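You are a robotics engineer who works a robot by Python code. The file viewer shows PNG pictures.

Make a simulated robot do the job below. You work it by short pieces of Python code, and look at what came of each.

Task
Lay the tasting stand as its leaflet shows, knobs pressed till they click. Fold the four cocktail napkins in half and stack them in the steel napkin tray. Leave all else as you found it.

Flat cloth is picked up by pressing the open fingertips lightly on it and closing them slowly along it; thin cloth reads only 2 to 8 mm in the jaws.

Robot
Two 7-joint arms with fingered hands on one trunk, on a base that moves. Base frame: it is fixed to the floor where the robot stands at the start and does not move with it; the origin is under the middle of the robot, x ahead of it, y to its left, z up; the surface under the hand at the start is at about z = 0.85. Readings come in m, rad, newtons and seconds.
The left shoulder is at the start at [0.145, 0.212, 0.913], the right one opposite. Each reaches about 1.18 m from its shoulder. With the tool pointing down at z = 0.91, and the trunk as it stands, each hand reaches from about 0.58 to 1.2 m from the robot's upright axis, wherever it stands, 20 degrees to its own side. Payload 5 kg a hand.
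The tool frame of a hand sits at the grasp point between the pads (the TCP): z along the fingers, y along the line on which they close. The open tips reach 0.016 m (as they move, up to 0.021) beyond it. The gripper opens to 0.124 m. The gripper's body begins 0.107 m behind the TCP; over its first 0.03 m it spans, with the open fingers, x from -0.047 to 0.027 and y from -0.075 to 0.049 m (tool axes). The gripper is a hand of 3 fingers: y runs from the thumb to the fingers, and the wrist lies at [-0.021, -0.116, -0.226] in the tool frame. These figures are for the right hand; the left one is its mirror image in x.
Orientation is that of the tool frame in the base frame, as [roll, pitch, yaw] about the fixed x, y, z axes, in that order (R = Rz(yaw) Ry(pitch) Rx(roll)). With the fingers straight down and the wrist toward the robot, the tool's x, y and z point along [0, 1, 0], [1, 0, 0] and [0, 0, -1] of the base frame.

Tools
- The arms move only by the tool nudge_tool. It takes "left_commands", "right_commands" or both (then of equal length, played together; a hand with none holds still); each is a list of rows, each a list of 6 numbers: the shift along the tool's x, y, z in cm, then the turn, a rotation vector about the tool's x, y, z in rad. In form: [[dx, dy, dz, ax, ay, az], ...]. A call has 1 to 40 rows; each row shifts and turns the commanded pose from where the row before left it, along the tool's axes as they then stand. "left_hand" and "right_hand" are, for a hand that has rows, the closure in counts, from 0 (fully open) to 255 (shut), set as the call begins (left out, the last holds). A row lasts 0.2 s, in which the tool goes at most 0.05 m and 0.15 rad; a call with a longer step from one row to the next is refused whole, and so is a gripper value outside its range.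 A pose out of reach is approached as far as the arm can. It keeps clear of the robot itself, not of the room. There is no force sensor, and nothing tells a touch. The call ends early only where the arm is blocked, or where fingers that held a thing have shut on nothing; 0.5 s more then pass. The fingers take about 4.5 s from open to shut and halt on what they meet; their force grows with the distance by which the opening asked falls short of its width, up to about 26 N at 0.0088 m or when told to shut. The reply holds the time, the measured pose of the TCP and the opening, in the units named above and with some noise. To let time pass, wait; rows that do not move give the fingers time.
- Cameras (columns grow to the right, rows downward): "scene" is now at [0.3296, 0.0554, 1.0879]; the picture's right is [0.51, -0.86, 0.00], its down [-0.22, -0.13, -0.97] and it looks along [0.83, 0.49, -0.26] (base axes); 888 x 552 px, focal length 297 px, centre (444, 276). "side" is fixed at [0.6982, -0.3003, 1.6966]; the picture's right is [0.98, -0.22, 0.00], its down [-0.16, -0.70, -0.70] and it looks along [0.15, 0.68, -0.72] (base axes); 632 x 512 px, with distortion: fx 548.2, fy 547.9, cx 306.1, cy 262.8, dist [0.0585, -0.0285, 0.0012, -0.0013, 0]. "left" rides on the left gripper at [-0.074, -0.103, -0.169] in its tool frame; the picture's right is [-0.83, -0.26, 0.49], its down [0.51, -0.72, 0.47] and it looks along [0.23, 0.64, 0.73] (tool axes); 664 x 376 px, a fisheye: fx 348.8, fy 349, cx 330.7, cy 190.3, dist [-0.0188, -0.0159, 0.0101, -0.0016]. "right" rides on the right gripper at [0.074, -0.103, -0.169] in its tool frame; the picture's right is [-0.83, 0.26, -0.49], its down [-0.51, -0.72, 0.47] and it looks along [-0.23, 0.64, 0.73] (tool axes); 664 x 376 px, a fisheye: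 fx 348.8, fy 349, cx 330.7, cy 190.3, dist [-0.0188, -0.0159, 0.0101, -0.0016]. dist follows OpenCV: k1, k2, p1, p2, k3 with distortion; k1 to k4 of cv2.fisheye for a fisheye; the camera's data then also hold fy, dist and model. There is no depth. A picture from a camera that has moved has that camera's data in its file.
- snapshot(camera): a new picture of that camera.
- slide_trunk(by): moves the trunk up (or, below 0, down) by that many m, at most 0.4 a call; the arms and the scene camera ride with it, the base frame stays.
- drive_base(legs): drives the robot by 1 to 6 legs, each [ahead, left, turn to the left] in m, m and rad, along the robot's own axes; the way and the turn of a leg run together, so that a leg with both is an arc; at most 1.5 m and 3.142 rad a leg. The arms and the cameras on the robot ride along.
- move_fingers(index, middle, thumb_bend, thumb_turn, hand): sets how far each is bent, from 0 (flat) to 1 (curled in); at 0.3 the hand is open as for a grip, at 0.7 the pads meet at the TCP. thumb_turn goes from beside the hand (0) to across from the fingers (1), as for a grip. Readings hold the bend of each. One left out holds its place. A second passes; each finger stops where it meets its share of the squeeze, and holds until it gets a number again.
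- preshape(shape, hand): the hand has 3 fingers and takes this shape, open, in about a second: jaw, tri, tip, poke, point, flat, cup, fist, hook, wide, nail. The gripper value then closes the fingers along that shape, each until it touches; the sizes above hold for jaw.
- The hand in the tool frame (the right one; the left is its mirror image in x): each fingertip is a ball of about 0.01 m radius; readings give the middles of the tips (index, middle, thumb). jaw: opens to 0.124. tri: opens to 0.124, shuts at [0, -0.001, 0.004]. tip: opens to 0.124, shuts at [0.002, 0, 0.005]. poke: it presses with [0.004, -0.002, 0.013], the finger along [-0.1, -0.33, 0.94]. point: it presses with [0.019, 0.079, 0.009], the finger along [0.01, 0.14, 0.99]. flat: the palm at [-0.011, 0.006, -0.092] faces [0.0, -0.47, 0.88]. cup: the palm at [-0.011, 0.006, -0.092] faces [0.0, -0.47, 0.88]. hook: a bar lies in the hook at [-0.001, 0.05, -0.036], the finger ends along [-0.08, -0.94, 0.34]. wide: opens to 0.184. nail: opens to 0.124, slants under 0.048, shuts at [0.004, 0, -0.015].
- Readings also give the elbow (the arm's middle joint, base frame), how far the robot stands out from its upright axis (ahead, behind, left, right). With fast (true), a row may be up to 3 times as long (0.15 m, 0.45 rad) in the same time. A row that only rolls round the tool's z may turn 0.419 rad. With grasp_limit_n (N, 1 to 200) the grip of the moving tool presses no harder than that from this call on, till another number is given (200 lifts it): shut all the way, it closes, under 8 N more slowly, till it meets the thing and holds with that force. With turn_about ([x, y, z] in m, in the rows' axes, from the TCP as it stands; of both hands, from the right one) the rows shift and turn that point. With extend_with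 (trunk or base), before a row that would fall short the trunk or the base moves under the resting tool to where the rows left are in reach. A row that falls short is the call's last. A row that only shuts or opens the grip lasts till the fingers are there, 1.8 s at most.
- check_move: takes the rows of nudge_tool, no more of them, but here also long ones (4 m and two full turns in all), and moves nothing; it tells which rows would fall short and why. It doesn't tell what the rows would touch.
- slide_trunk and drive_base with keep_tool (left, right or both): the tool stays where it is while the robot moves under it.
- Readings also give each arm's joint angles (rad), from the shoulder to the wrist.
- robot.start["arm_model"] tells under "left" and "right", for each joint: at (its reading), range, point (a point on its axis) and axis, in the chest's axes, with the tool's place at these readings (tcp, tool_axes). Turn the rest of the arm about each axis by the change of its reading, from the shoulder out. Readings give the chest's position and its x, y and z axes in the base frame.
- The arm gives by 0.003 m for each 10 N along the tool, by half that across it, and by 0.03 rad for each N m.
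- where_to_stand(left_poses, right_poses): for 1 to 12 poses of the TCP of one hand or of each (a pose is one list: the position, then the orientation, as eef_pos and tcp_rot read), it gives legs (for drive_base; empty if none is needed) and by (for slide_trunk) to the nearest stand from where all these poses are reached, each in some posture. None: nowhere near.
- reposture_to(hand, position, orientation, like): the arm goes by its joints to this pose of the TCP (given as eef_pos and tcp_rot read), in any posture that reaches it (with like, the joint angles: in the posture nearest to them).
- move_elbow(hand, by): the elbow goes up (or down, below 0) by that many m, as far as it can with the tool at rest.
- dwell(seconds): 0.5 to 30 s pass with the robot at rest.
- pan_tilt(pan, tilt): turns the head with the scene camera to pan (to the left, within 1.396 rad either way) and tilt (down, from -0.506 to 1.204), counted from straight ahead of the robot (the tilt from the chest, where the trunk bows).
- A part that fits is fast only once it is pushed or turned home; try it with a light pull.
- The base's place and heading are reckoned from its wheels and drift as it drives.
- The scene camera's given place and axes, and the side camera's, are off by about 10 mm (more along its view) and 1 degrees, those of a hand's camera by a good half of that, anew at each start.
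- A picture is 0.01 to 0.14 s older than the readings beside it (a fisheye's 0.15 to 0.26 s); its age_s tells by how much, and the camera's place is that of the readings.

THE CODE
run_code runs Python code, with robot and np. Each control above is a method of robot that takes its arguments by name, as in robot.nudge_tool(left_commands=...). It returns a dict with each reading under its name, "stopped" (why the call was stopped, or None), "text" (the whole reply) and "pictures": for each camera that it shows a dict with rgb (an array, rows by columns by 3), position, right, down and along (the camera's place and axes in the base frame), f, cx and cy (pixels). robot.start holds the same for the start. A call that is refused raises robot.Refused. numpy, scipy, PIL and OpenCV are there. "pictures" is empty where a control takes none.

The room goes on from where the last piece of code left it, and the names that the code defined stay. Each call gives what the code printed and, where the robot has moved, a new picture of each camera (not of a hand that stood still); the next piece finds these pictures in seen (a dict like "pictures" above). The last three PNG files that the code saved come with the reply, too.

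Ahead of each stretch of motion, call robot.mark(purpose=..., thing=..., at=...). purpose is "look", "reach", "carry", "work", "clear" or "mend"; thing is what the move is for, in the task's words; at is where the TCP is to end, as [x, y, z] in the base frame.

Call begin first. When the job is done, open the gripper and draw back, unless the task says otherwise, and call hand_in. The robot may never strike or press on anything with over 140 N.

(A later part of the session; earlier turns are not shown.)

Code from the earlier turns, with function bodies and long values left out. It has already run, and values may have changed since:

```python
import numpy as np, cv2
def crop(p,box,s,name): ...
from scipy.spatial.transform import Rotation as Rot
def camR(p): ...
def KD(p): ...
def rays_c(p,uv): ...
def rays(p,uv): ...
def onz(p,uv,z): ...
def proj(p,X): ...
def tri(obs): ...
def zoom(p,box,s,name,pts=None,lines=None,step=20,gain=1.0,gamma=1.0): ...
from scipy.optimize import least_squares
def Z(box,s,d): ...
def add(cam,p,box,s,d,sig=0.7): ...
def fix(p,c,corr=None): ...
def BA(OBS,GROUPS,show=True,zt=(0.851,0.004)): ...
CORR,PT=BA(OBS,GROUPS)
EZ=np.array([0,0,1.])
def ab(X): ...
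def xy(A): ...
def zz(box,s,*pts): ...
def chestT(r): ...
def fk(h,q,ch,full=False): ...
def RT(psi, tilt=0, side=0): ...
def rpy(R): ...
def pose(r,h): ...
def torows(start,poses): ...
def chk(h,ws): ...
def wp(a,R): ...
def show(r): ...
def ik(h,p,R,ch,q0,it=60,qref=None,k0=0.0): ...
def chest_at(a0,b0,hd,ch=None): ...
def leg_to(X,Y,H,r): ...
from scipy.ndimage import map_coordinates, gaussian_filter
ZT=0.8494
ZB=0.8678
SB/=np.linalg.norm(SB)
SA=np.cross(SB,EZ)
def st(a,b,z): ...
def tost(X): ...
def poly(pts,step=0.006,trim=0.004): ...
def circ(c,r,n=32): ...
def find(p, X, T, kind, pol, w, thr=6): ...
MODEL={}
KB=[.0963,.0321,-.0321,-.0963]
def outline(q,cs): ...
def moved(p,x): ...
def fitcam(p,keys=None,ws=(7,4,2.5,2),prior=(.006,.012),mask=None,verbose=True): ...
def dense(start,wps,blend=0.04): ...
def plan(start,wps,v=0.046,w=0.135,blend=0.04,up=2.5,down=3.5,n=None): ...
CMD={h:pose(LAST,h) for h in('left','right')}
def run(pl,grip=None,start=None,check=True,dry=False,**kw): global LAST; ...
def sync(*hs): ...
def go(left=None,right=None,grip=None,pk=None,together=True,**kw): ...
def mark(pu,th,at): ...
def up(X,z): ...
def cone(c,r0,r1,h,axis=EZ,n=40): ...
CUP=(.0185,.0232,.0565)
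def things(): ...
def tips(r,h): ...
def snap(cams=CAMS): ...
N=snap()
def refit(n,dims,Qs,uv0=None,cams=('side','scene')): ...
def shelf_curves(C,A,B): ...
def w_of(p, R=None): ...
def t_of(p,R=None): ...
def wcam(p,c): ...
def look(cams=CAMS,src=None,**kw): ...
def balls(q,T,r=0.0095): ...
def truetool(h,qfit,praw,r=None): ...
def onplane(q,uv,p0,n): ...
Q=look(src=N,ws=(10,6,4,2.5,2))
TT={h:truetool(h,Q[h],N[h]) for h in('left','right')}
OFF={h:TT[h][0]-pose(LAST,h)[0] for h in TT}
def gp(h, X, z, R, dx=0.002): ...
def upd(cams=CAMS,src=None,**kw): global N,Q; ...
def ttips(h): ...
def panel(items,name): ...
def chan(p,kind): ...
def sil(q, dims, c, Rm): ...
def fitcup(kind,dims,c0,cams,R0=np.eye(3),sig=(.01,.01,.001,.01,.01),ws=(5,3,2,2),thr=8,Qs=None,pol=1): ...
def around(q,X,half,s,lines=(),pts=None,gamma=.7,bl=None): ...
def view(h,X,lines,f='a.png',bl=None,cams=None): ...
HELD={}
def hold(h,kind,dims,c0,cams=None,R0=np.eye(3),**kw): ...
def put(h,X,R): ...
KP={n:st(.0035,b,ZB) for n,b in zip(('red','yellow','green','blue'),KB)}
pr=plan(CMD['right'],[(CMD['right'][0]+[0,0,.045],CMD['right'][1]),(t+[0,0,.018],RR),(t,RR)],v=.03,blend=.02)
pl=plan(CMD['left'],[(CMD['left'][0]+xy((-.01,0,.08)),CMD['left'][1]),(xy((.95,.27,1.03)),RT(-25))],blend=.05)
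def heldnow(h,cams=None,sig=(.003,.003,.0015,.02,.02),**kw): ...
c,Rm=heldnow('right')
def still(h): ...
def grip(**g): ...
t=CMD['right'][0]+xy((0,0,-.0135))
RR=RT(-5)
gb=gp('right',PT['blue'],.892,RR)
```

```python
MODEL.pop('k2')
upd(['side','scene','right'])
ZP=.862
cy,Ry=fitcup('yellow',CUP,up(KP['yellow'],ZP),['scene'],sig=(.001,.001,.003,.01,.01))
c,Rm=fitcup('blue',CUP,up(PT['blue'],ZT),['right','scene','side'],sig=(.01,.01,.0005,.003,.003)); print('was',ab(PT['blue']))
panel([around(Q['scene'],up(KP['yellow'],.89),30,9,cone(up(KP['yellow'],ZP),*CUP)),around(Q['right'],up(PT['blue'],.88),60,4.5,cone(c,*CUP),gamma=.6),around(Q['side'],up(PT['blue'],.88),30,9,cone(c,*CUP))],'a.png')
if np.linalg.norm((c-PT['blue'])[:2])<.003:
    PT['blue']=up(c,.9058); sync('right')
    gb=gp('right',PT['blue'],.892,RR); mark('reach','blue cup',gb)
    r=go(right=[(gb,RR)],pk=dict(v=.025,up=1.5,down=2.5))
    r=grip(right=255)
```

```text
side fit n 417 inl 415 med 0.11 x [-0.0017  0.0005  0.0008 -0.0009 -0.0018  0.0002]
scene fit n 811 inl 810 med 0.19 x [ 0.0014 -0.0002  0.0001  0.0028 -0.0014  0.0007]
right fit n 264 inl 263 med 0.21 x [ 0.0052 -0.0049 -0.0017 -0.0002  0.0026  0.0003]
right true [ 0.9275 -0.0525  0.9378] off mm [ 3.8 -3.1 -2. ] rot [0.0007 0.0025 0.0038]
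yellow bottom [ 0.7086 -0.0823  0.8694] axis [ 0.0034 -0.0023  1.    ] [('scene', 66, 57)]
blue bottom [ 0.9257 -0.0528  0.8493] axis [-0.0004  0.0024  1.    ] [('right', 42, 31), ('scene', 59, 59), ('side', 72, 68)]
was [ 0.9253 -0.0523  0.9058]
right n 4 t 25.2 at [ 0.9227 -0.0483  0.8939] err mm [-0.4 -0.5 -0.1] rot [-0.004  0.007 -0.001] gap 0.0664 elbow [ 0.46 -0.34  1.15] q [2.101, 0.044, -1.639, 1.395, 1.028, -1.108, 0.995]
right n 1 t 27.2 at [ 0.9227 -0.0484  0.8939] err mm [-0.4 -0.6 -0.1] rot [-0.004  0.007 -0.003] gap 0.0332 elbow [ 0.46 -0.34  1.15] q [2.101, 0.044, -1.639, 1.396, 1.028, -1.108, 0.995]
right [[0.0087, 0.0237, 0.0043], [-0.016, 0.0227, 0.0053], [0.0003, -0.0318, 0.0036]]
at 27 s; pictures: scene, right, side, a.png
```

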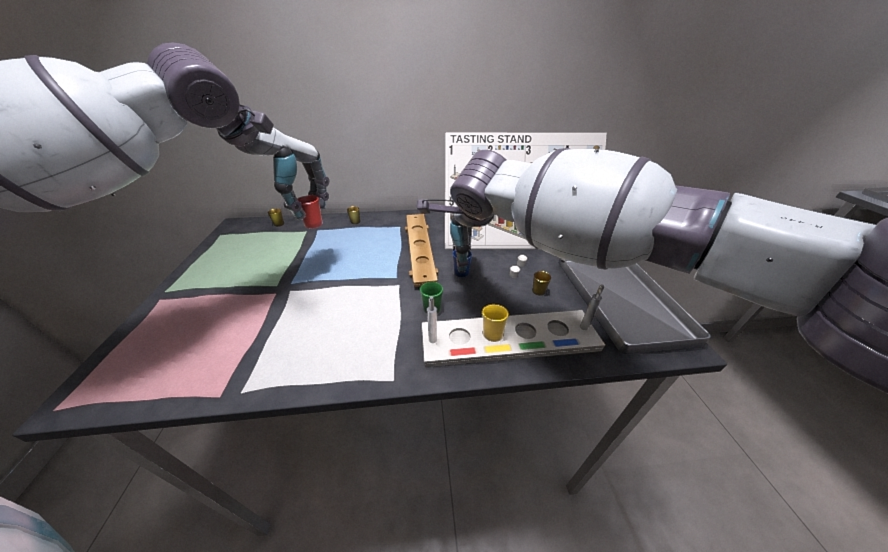

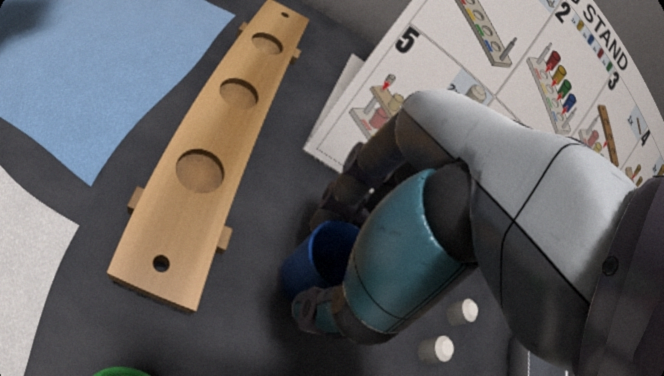

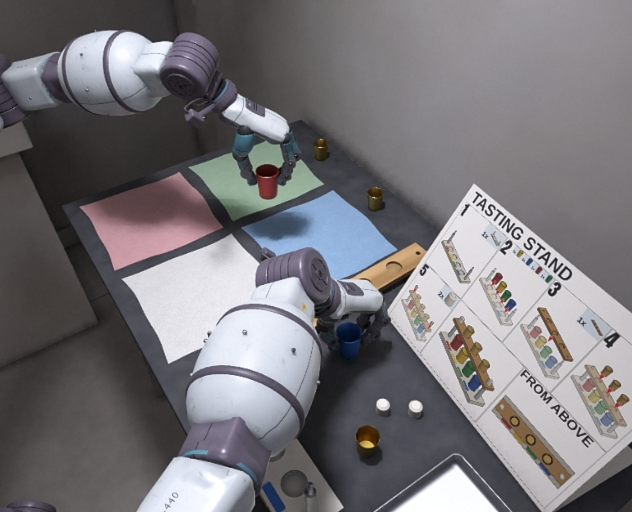

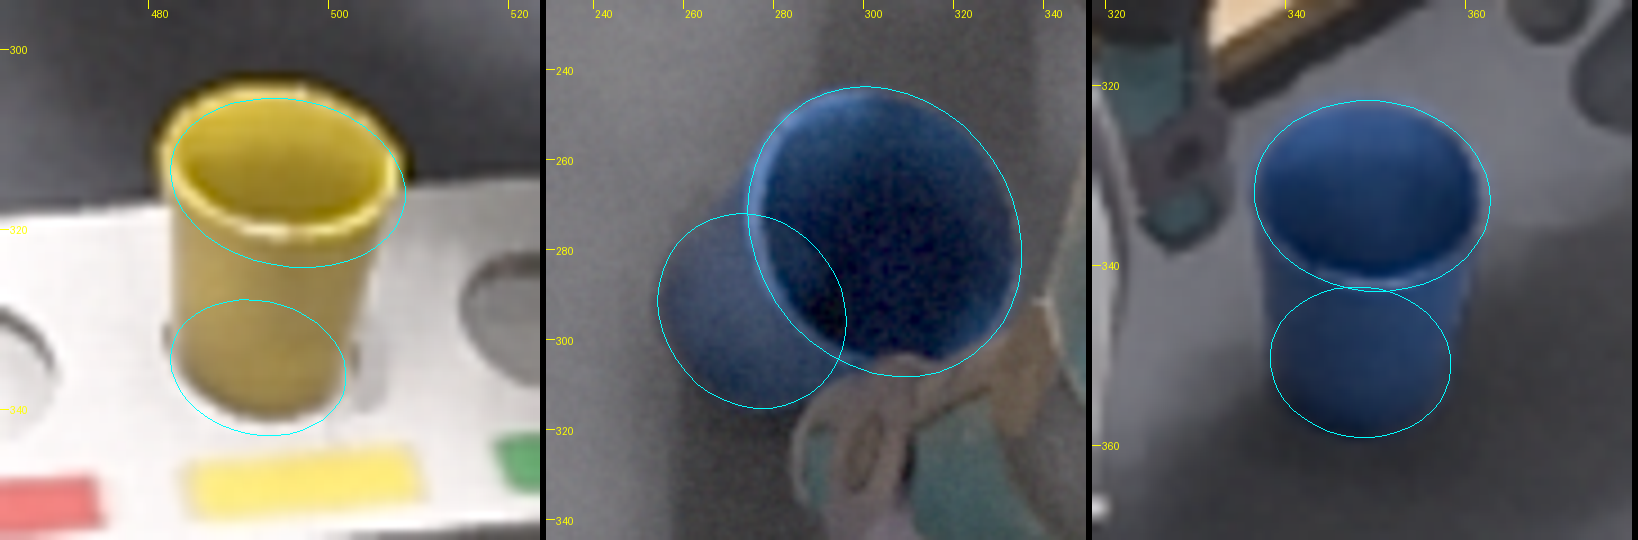

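```python
upd(['side','scene','right'])
hold('right','blue',CUP,up(PT['blue'],ZT),sig=(.003,.003,.0003,.005,.005))
sync('right'); OFF['right']=xy((.003,-.0013,-.002))
RR=RT(1); t=put('right',up(KP['blue'],.878),RR)
mark('carry','blue cup',t)
r=go(right=[(up(CMD['right'][0],.965),CMD['right'][1]),(up(t,.965),RR),(t,RR)],pk=dict(blend=.035))
```

```text
side fit n 436 inl 433 med 0.11 x [-0.0016  0.      0.0001 -0.0002 -0.0018  0.0003]
scene fit n 801 inl 801 med 0.19 x [ 0.0016  0.0001  0.0001  0.0026 -0.0012  0.0009]
right fit n 240 inl 240 med 0.17 x [ 0.0044 -0.0016 -0.0013 -0.0123 -0.0019  0.0005]
right true [ 0.927  -0.0503  0.8934] off mm [ 4.3 -1.9 -0.5] rot [-0.0122  0.0024  0.004 ]
blue bottom [ 0.9245 -0.0537  0.8499] axis [0.0083 0.0208 0.9998] [('right', 19, 16), ('scene', 57, 52), ('side', 58, 57)]
 in tool [-0.0028 -0.0018  0.0436] [ 0.004  -0.0015 -1.    ]
right n 11 t 29.9 at [ 0.7095 -0.208   0.9227] err mm [ 0.1 -1.3 -0.9] rot [ 0.002 -0.006  0.005] gap 0.0328 elbow [ 0.26 -0.52  1.17] q [2.126, 0.628, -1.616, 2.002, 1.058, -1.079, 0.897]
at 30 s; pictures: scene, right, side
```

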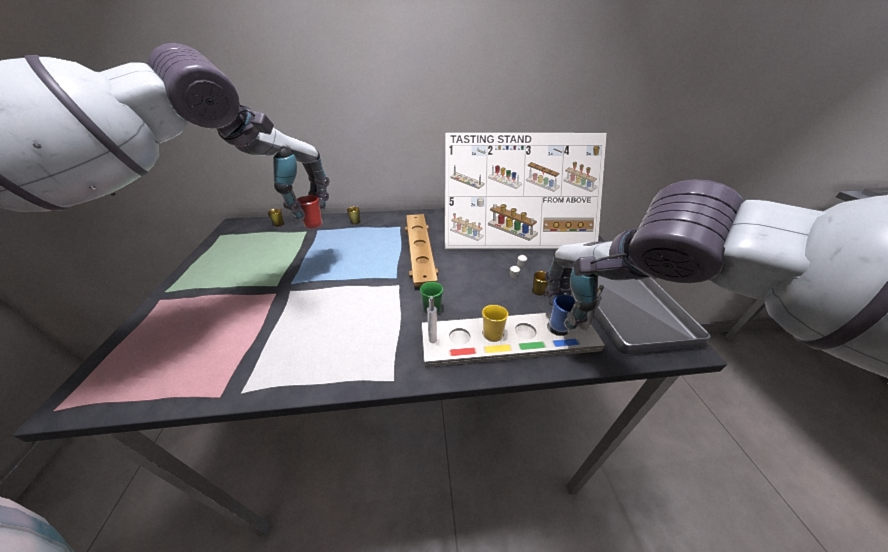

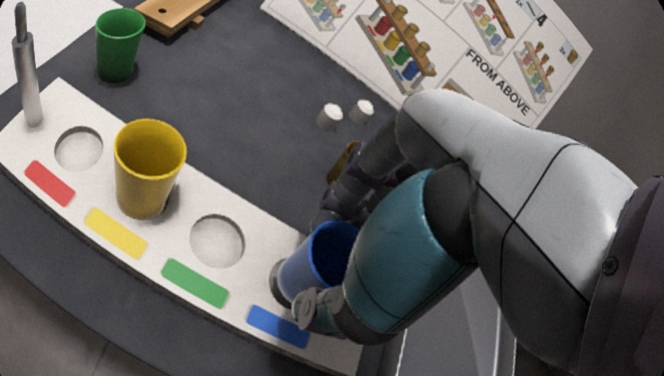

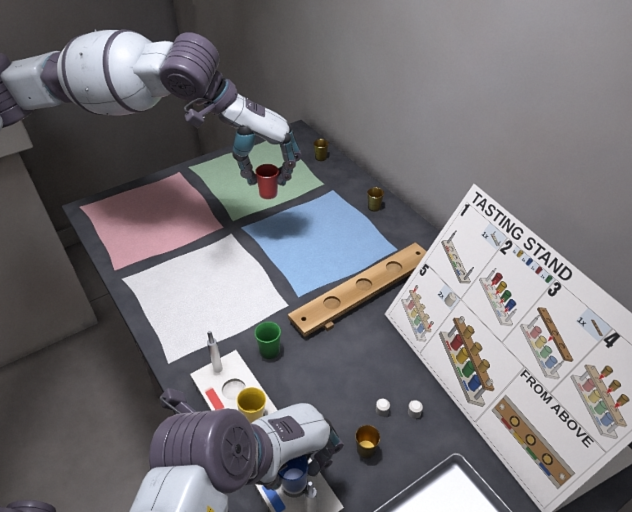

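```python
upd(['side','scene','right'])
cy,Ry=fitcup('yellow',CUP,up(KP['yellow'],.865),['scene','right','side'],sig=(.003,.003,.005,.05,.05))
pk=lambda n:cone(KP[n],.0208,.0208,0)[:1]
view('right',up(KP['yellow'],.89),cone(up(KP['yellow'],ZP),*CUP)+pk('yellow'),cams=(('right',70,4),('scene',28,10),('side',35,8)))
view('right',up(KP['yellow'],.89),cone(cy,*CUP,axis=Ry[:,2]),f='b.png',cams=(('right',70,4),('scene',28,10),('side',35,8)))
def pred(h): return TT[h][0]+TT[h][1]@HELD[h][2],TT[h][1]@HELD[h][3]
c,Rm=pred('right'); print('blue to pocket',tost(KP['blue'])-tost(c))
view('right',c+[0,0,.02],cone(c,*CUP,axis=Rm[:,2])+pk('blue'),f='c.png',cams=(('right',70,4),('scene',28,10),('side',35,8)))
```

```text
side fit n 625 inl 623 med 0.13 x [-0.0015  0.0004  0.0006 -0.0007 -0.0017  0.0003]
scene fit n 783 inl 782 med 0.19 x [ 0.002   0.0004  0.      0.0024 -0.0009  0.0009]
right fit n 271 inl 266 med 0.28 x [ 0.0045 -0.0035 -0.0025  0.0032  0.006   0.0022]
right true [ 0.7135 -0.2093  0.9194] off mm [ 4.  -1.3 -3.3] rot [0.005  0.0045 0.0057]
yellow bottom [ 0.7088 -0.0821  0.864 ] axis [ 0.0607 -0.018   0.998 ] [('scene', 68, 53), ('right', 54, 49), ('side', 36, 32)]
blue to pocket [-0.0012  0.001  -0.008 ]
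at 30 s; pictures: a.png, b.png, c.png
```

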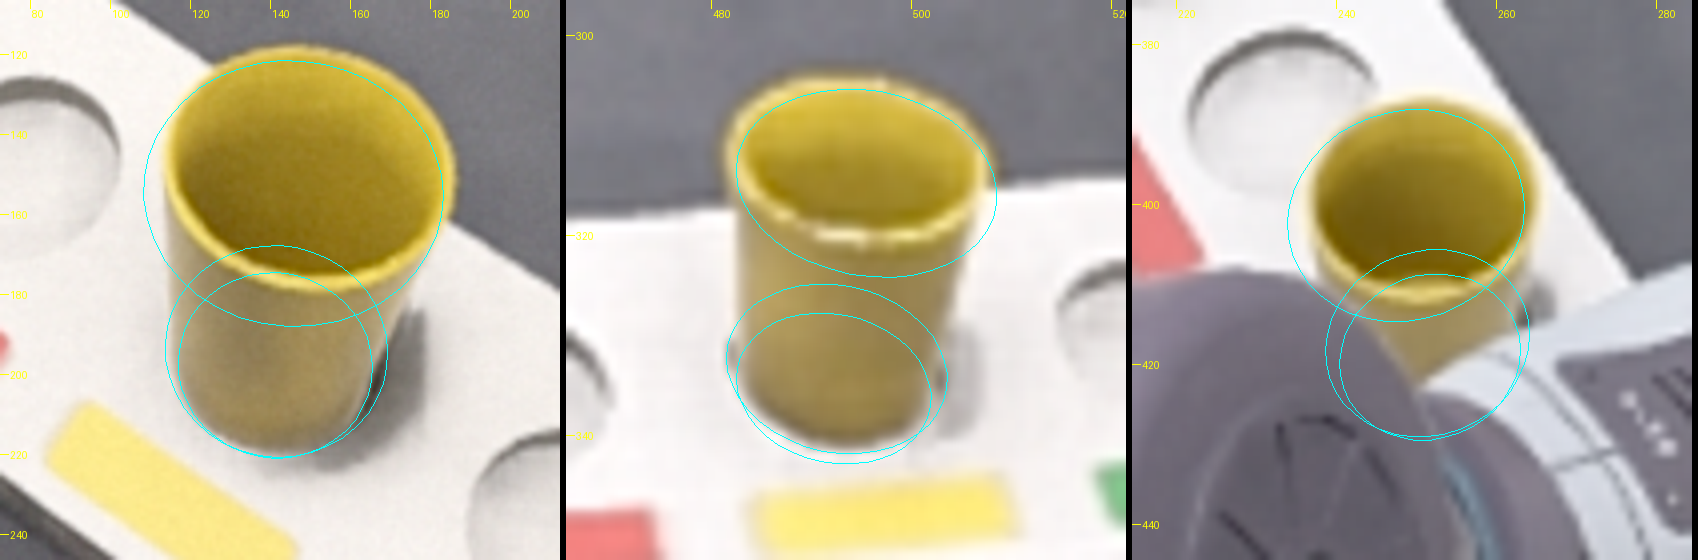

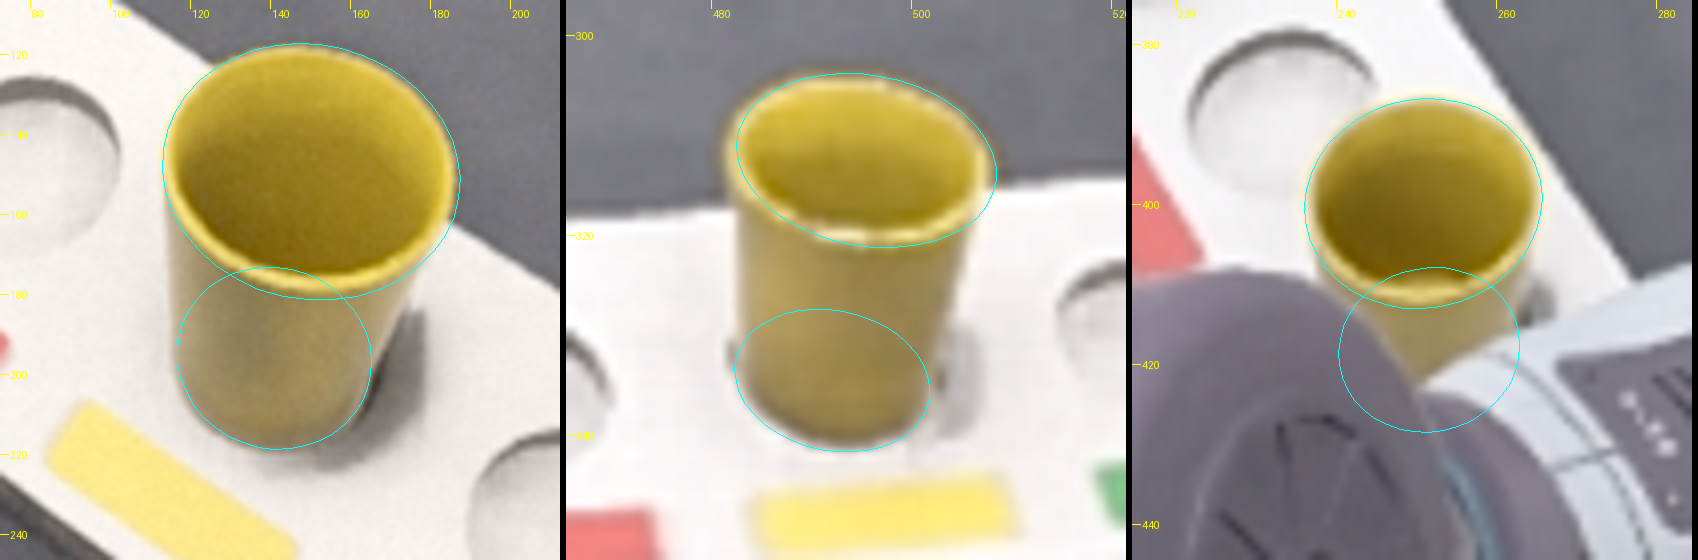

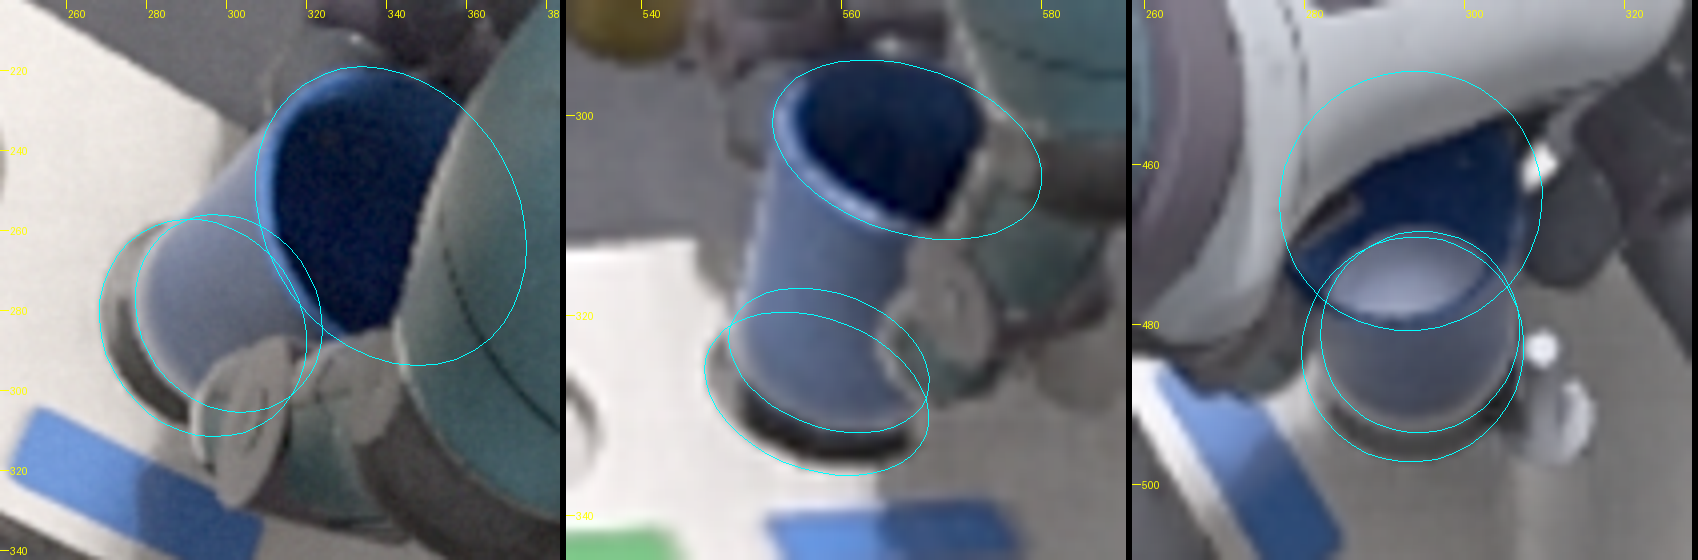

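```python
def ridge(p,X,T,w,kind='v'):
    u=proj(p,X); t=proj(p,X+T*1e-3)-u; t/=np.linalg.norm(t,axis=1,keepdims=True); n=np.c_[-t[:,1],t[:,0]]
    s=np.arange(-w-1.5,w+1.51,.25); G=chan(p,kind); c=u[:,None,:]+s[None,:,None]*n[:,None,:]
    v=map_coordinates(G,[c[...,1],c[...,0]],order=3,mode='nearest')
    g=np.minimum(v[:,6:-6]-v[:,:-12],v[:,6:-6]-v[:,12:]); ss=s[6:-6]; i=g.argmax(1)
    return u+ss[i][:,None]*n,n,(g.max(1)>3)&(i>0)&(i<len(ss)-1)
def fitrim(c0,rad,cams,Qs=None,ws=(3,2,1.5),ax0=EZ,sig=(.01,.01,.01,.2,.2)):
    Qs=Qs or Q; x=np.array([0,0,0,-ax0[1],ax0[0]]); X,T=circ(np.zeros(3),rad,48)
    for w in ws:
        Rm=Rot.from_rotvec([x[3],x[4],0]).as_matrix(); D=[]
        for k in cams:
            u,n,ok=ridge(Qs[k],c0+x[:3]+X@Rm.T,T@Rm.T,w*(1.5 if k in('left','right') else 1)); D.append((k,X[ok],u[ok],n[ok]))
        f=lambda x:np.concatenate([((proj(Qs[k],c0+x[:3]+Xk@Rot.from_rotvec([x[3],x[4],0]).as_matrix().T)-u)*n).sum(1)/.4 for k,Xk,u,n in D if len(Xk)]+[x/np.array(sig)])
        x=least_squares(f,x,loss='cauchy',x_scale=.003).x
    ax=Rot.from_rotvec([x[3],x[4],0]).apply(EZ); print('rim',tost(c0+x[:3]),'axis',np.array([ax@SA,ax@SB]),[(k,len(X)) for k,X,u,n in D],np.median(abs(f(x)))*.4)
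    return c0+x[:3],ax
cr,ax=fitrim(cy+Ry[:,2]*.056,.022,['right','scene','side'],ax0=Ry[:,2]); print('bottom',tost(cr-ax*.056),'pocket',tost(KP['yellow']))
fitrim(up(PT['green'],.9055),.022,['right','scene','side']); print(tost(PT['green']))
Lk=pk('green')+pk('red')+cone(up(KP['green'],ZP),.0208,.0208,0)[:1]
zoom(Q['right'],(40,100,270,290),6,'a.png',lines=[proj(Q['right'],l) for l in Lk+cone(cr-ax*.056,*CUP,axis=ax)+pk('yellow')],gamma=1.5)
zoom(Q['right'],(40,100,270,290),6,'b.png',gamma=1.3)
```

```text
rim [0.0082 0.0326 0.9187] axis [ 0.1148 -0.0091] [('right', 36), ('scene', 44), ('side', 19)] 0.19613629061395535
bottom [0.0018 0.0331 0.8631] pocket [0.0035 0.0321 0.8678]
rim [0.0999 0.1412 0.9063] axis [ 0.0034 -0.0146] [('right', 33), ('scene', 39), ('side', 43)] 0.24705725763014794
[0.1006 0.1409 0.9057]
at 30 s; pictures: a.png, b.png
```

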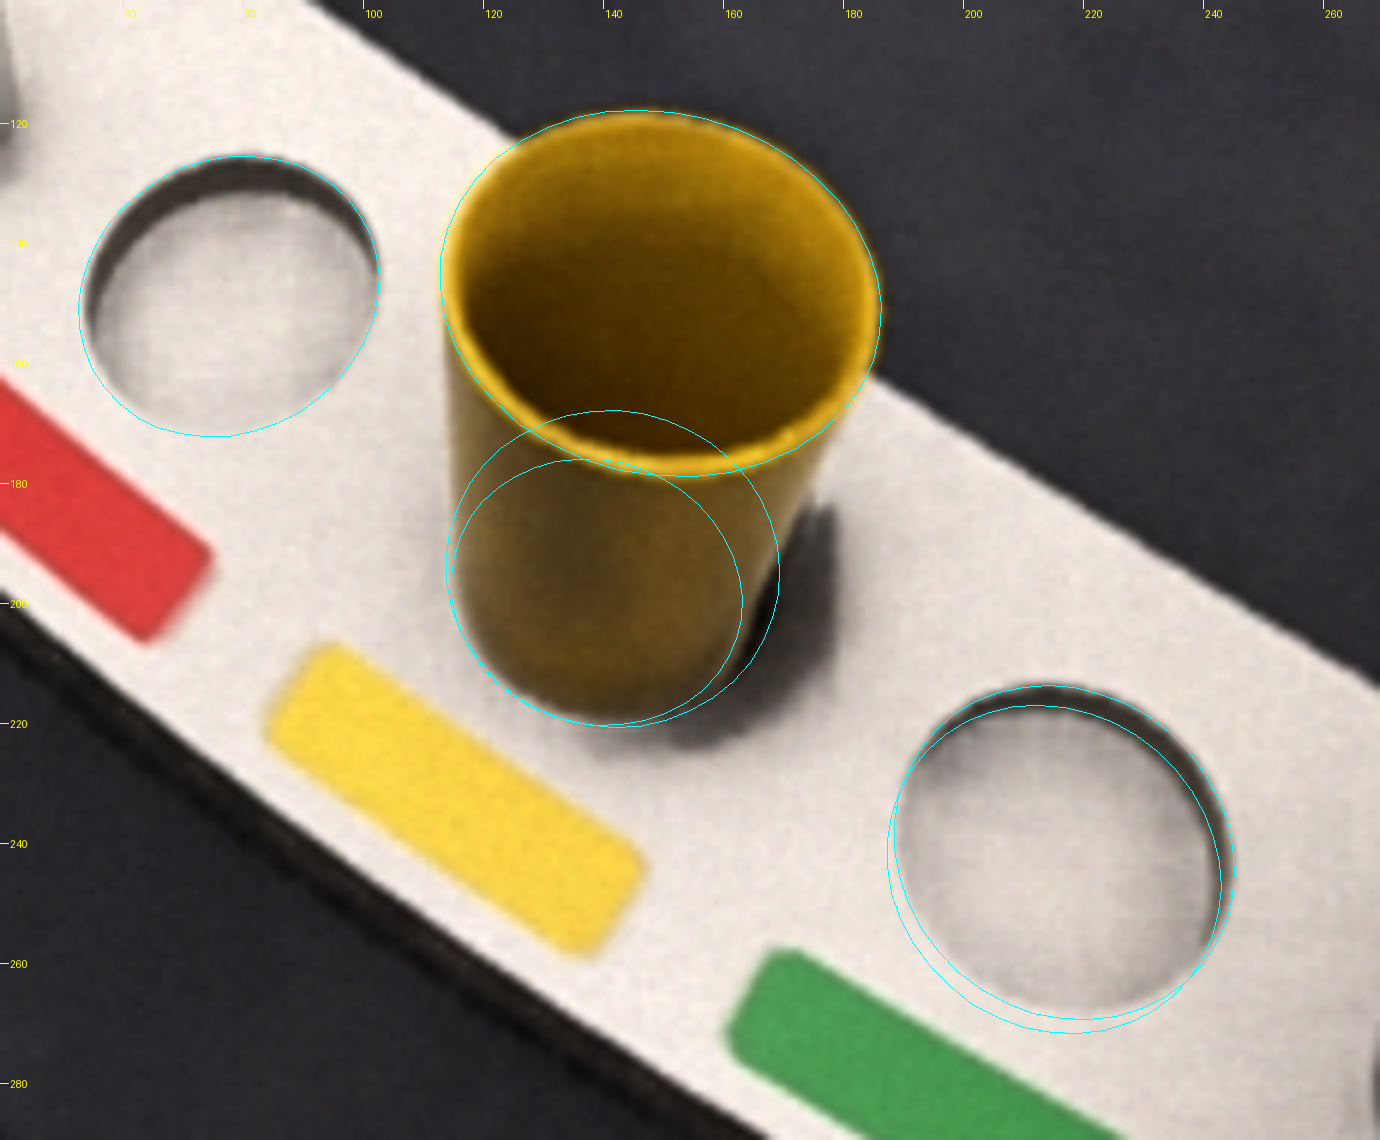

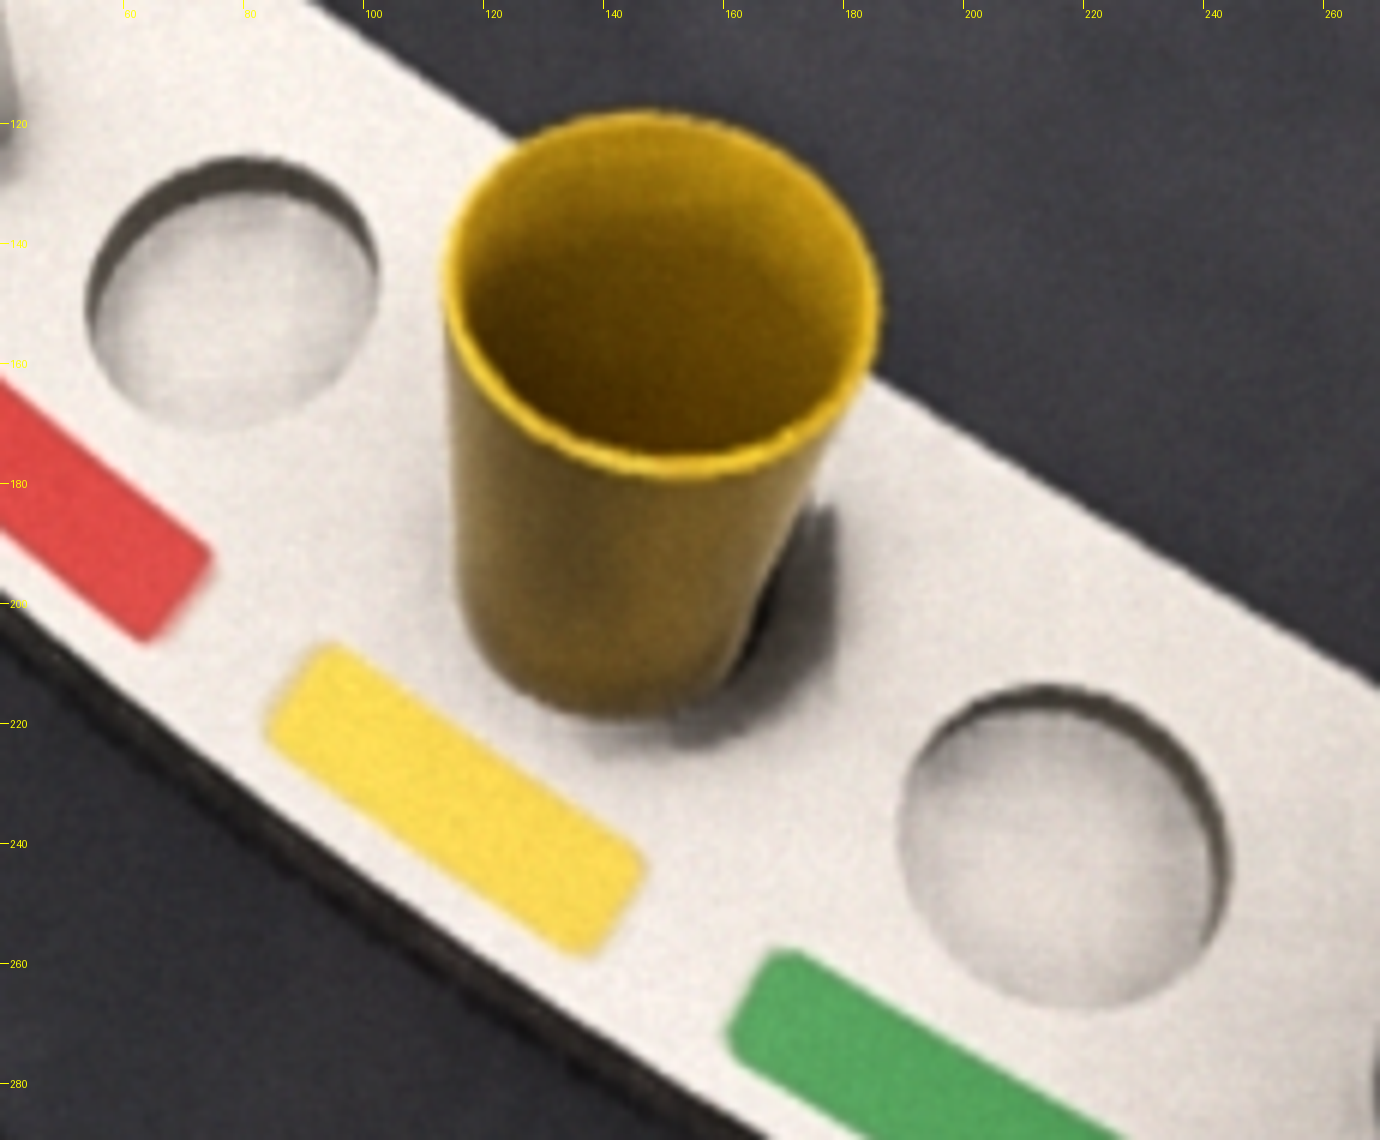

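```python
KP={n:st(.004,b,ZB) for n,b in zip(('red','yellow','green','blue'),KB)}; ZP=.8612
for i,b in enumerate(KB):
    if 'k%d'%(i+1) in MODEL: MODEL['k%d'%(i+1)]=(*circ(st(.004,b,ZB),.0202),'v',-1,12)
pk=lambda n:cone(KP[n],.0202,.0202,0)[:1]
upd(['side','scene','right'],src=N)
c,Rm=pred('right'); d=up(KP['blue'],ZP-.0005)-c; print(tost(c),ab(d))
t=CMD['right'][0]+d
mark('carry','blue cup',t)
r=go(right=[(t+[0,0,.010],CMD['right'][1]),(t,CMD['right'][1])],pk=dict(v=.006,up=1,down=2,blend=.002))
MODEL.pop('k4')
upd(['side','scene','right'])
c,Rm=pred('right'); print('pred',tost(c),'pocket',tost(KP['blue']))
fitrim(up(KP['blue'],ZP+.0565),.022,['right','scene','side'])
view('right',up(KP['blue'],.885),cone(up(KP['blue'],ZP),*CUP)+pk('blue'),cams=(('right',70,4),('scene',28,10),('side',35,8)))
```

```text
side fit n 622 inl 621 med 0.13 x [-0.0013  0.0005  0.     -0.0004 -0.0017  0.0005]
scene fit n 783 inl 783 med 0.18 x [ 0.002   0.0004 -0.      0.0024 -0.0009  0.0009]
right fit n 276 inl 275 med 0.27 x [ 0.0051 -0.0043 -0.0024  0.0047  0.0077  0.0035]
right true [ 0.7137 -0.2099  0.9193] off mm [ 4.2 -1.8 -3.4] rot [0.0071 0.0056 0.007 ]
[ 0.0049 -0.0977  0.8756] [-0.0009  0.0014 -0.0149]
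right n 5 t 31.0 at [ 0.7086 -0.2069  0.908 ] err mm [ 0.2 -1.6 -0.6] rot [ 0.002 -0.006  0.005] gap 0.0328 elbow [ 0.26 -0.52  1.16] q [2.105, 0.628, -1.623, 2.004, 1.03, -1.072, 0.906]
side fit n 602 inl 602 med 0.13 x [-0.0014  0.0003  0.0004 -0.0005 -0.0017  0.0005]
scene fit n 759 inl 759 med 0.18 x [ 0.0017  0.0002  0.0001  0.0025 -0.0011  0.001 ]
right fit n 223 inl 223 med 0.19 x [ 0.0053 -0.0034 -0.0002  0.001   0.0121  0.0033]
right true [ 0.7123 -0.2083  0.9063] off mm [ 3.7 -1.4 -1.7] rot [0.005  0.011  0.0068]
pred [ 0.0033 -0.0962  0.8627] pocket [ 0.004  -0.0963  0.8678]
rim [ 0.0017 -0.0948  0.9204] axis [ 0.0095 -0.0687] [('right', 20), ('scene', 24), ('side', 13)] 0.29062211423686213
at 31 s; pictures: scene, right, side, a.png
```

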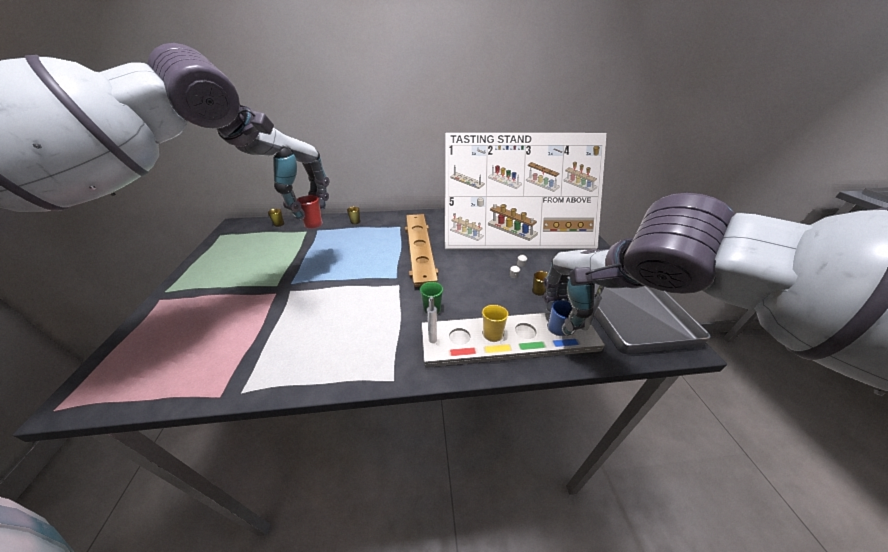

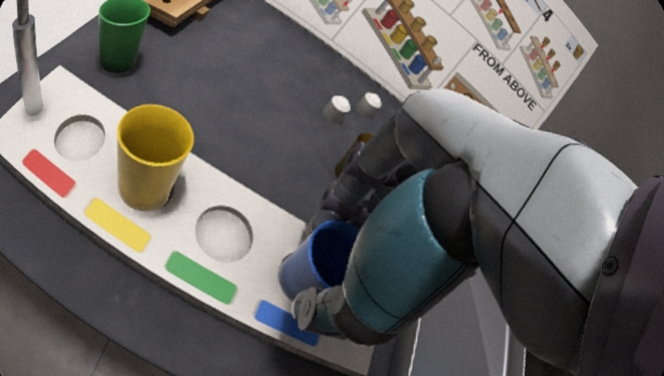

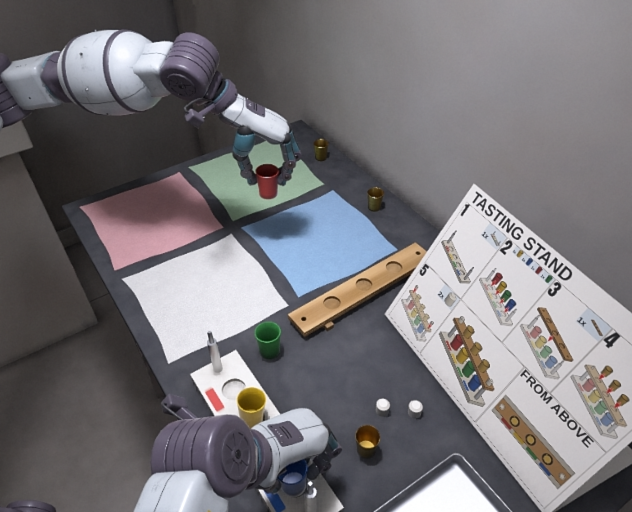

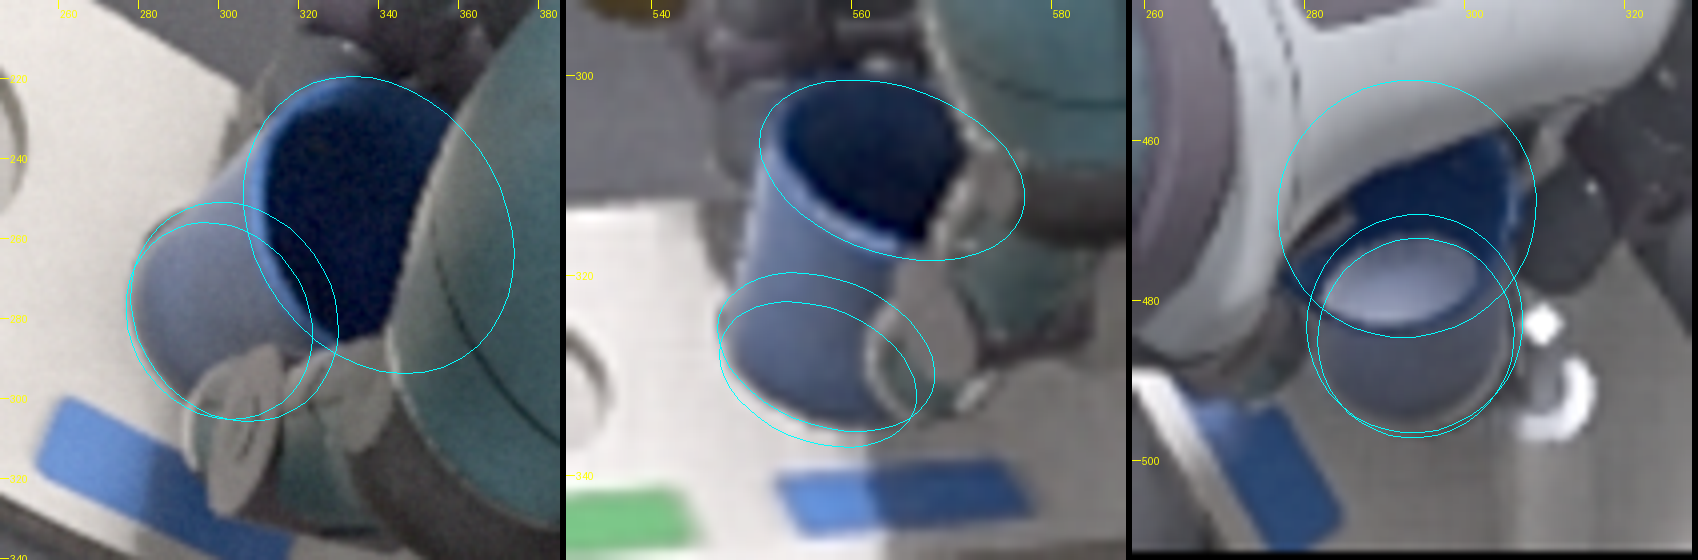

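```python
mark('clear','blue cup',CMD['right'][0]+[0,0,.05])
r=grip(right=116)
OFF['right']=xy((.003,-.0012,-.0025)); sync('right')
RR=RT(1); g=gp('right',st(.005,.0329,0),.905,RR)
mark('mend','yellow cup',g)
r=go(right=[(up(CMD['right'][0],.965),RR),(up(g,.965),RR),(g,RR)],pk=dict(blend=.022,v=.04))
upd(['side','scene','right'])
print('cup axis in tool',(st(.0046,.0329,.887)-TT['right'][0])@TT['right'][1])
r=grip(right=255)
upd(['side','scene','right'])
cr,ax=fitrim(st(.006,.0326,.9187),.022,['right','scene','side'],ax0=.08*SA+EZ)
view('right',up(KP['yellow'],.885),cone(up(KP['yellow'],ZP),*CUP)+pk('yellow'),cams=(('right',70,4),('scene',28,10),('side',35,8)))
```

```text
right n 1 t 32.6 at [ 0.7087 -0.2068  0.9083] err mm [ 0.2 -1.5 -0.3] rot [ 0.002 -0.006  0.005] gap 0.0676 elbow [ 0.26 -0.52  1.16] q [2.105, 0.628, -1.623, 2.004, 1.03, -1.072, 0.906]
right [[0.0095, 0.043, 0.0051], [-0.0148, 0.0432, 0.0052], [0.0009, -0.0468, 0.0047]]
right n 9 t 34.9 at [ 0.7085 -0.0785  0.9064] err mm [ 0.5 -0.  -1.1] rot [-0.     0.004 -0.004] gap 0.0676 elbow [ 0.34 -0.47  1.16] q [2.121, 0.414, -1.646, 2.054, 0.942, -1.206, 1.168]
side fit n 597 inl 597 med 0.13 x [-0.0011  0.0002 -0.0005  0.     -0.0017  0.0006]
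scene fit n 748 inl 746 med 0.19 x [ 0.0017  0.0007 -0.0001  0.0023 -0.0014  0.001 ]
right fit n 269 inl 267 med 0.23 x [ 0.0021 -0.0008 -0.0037 -0.0035 -0.0045 -0.002 ]
right true [ 0.7117 -0.0787  0.9034] off mm [ 3.3 -0.2 -3. ] rot [-0.0048 -0.003   0.0015]
cup axis in tool [-0.0029 -0.0021  0.0164]
right n 1 t 36.9 at [ 0.7083 -0.0785  0.9065] err mm [ 0.3  0.  -1. ] rot [-0.     0.004 -0.004] gap 0.034 elbow [ 0.34 -0.47  1.16] q [2.121, 0.414, -1.646, 2.054, 0.942, -1.206, 1.168]
right [[0.0092, 0.0249, 0.0051], [-0.0146, 0.025, 0.0046], [0.0004, -0.0298, 0.0038]]
side fit n 603 inl 603 med 0.14 x [-0.001   0.0002 -0.0007  0.0001 -0.0016  0.0007]
scene fit n 755 inl 753 med 0.17 x [ 0.0016  0.     -0.0002  0.0028 -0.0014  0.001 ]
right fit n 281 inl 280 med 0.25 x [ 0.0022 -0.0017 -0.0041 -0.0028 -0.0057 -0.0022]
right true [ 0.7115 -0.0794  0.9031] off mm [ 3.2 -1.  -3.4] rot [-0.0046 -0.0044  0.0013]
rim [0.0065 0.0344 0.9196] axis [ 0.117  -0.0144] [('right', 23), ('scene', 22), ('side', 31)] 0.2544307335085314
at 37 s; pictures: scene, right, side, a.png
```

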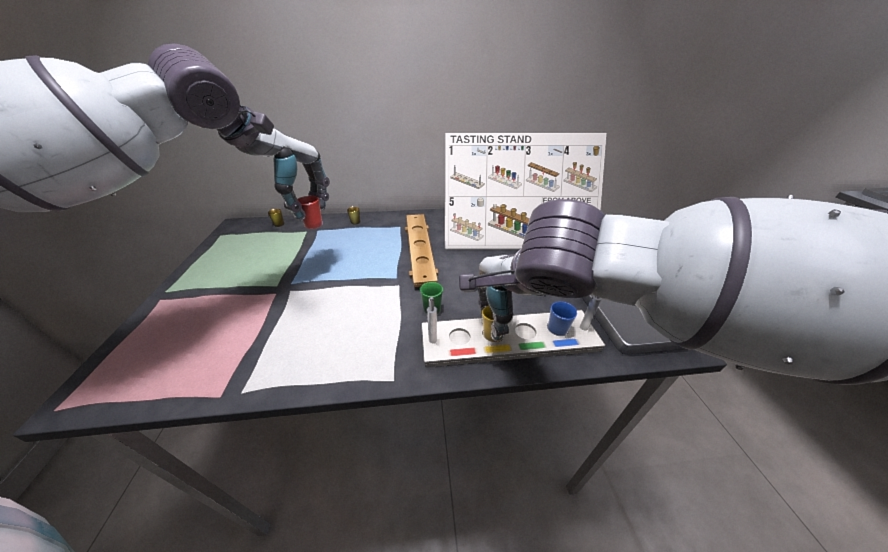

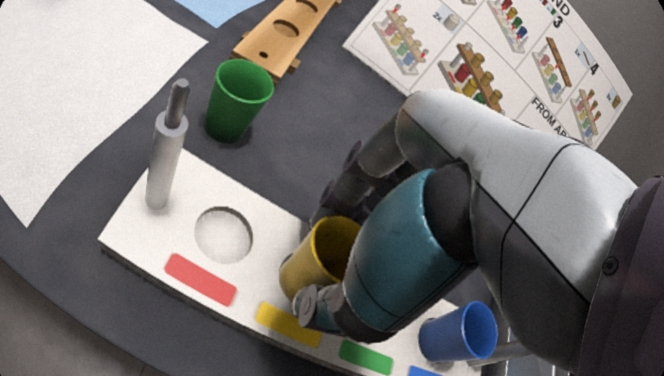

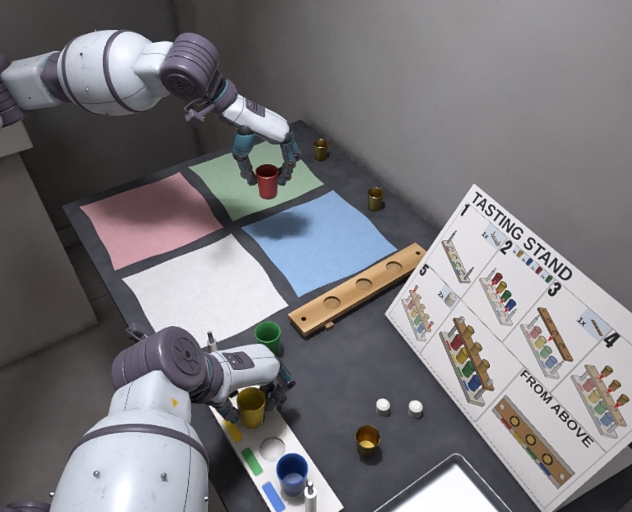

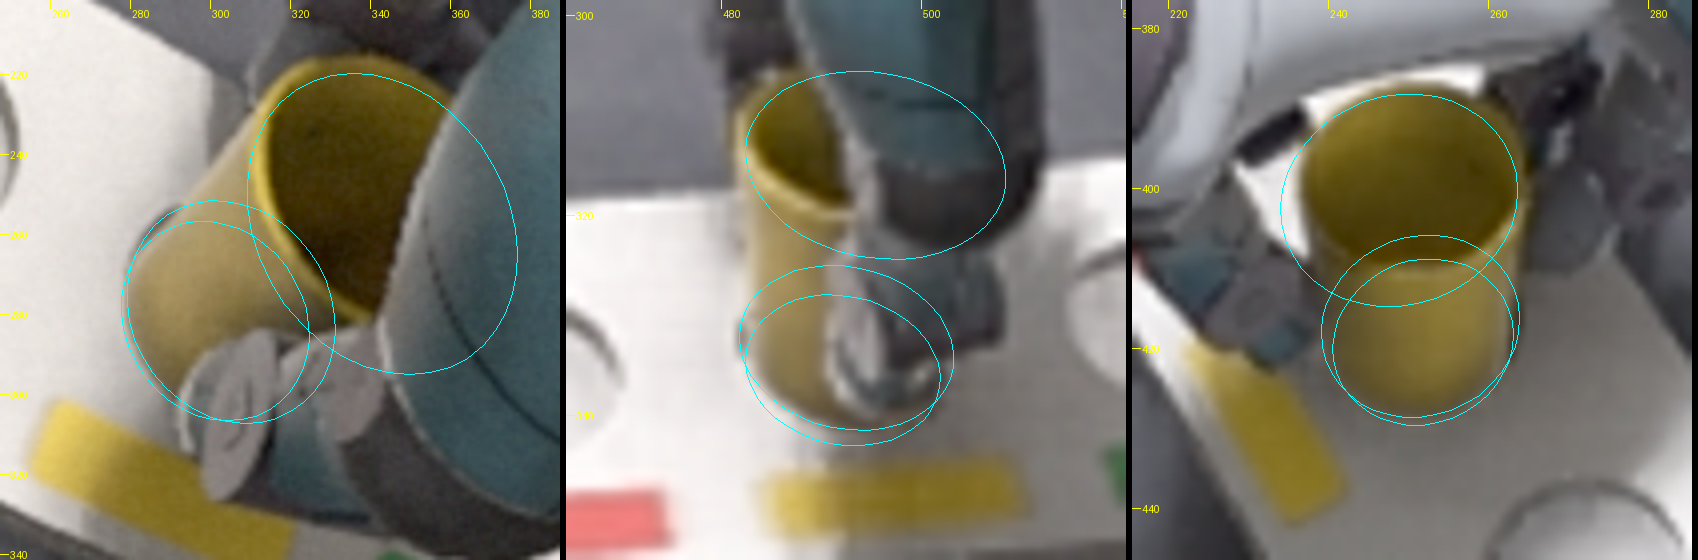

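```python
b0=st(.0015,.0335,.8638); ax=.112*SA-.012*SB+EZ; ax/=np.linalg.norm(ax)
Rf=Rot.from_rotvec(np.cross(ax,EZ)).as_matrix(); b1=up(KP['yellow'],ZP)
p0,R0=CMD['right']; rel=TT['right'][0]-b0
t=p0+(b1+Rf@rel)-(b0+rel); print(ab(t-p0))
mark('mend','yellow cup',t)
r=go(right=[(t+[0,0,.004],Rf@R0),(t+[0,0,-.0005],Rf@R0)],pk=dict(v=.004,w=.05,up=1,down=1.5,blend=.001))
upd(['side','scene','right'])
cr,ax=fitrim(up(KP['yellow'],ZP+.0565),.022,['right','scene','side'])
view('right',up(KP['yellow'],.885),cone(up(KP['yellow'],ZP),*CUP)+pk('yellow'),cams=(('right',70,4),('scene',28,10),('side',35,8)))
```

```text
[-0.0019 -0.001  -0.0023]
right n 5 t 38.1 at [ 0.7057 -0.078   0.906 ] err mm [-0.4  1.5  1.3] rot [ 0.    -0.    -0.004] gap 0.0336 elbow [ 0.33 -0.47  1.15] q [2.089, 0.443, -1.653, 2.124, 0.777, -1.199, 1.239]
side fit n 607 inl 606 med 0.14 x [-0.001   0.0002 -0.0005  0.0001 -0.0017  0.0007]
scene fit n 746 inl 744 med 0.18 x [ 0.0019 -0.     -0.0001  0.0027 -0.0012  0.0009]
right fit n 352 inl 350 med 0.22 x [ 0.0039 -0.0022 -0.003  -0.0036 -0.0005 -0.0021]
right true [ 0.7096 -0.0798  0.9032] off mm [ 3.8 -1.8 -2.8] rot [-0.0035  0.0008  0.0014]
rim [0.0027 0.0351 0.9186] axis [ 0.0826 -0.0134] [('right', 16), ('scene', 15), ('side', 27)] 0.25304756451488736
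at 38 s; pictures: scene, right, side, a.png
```

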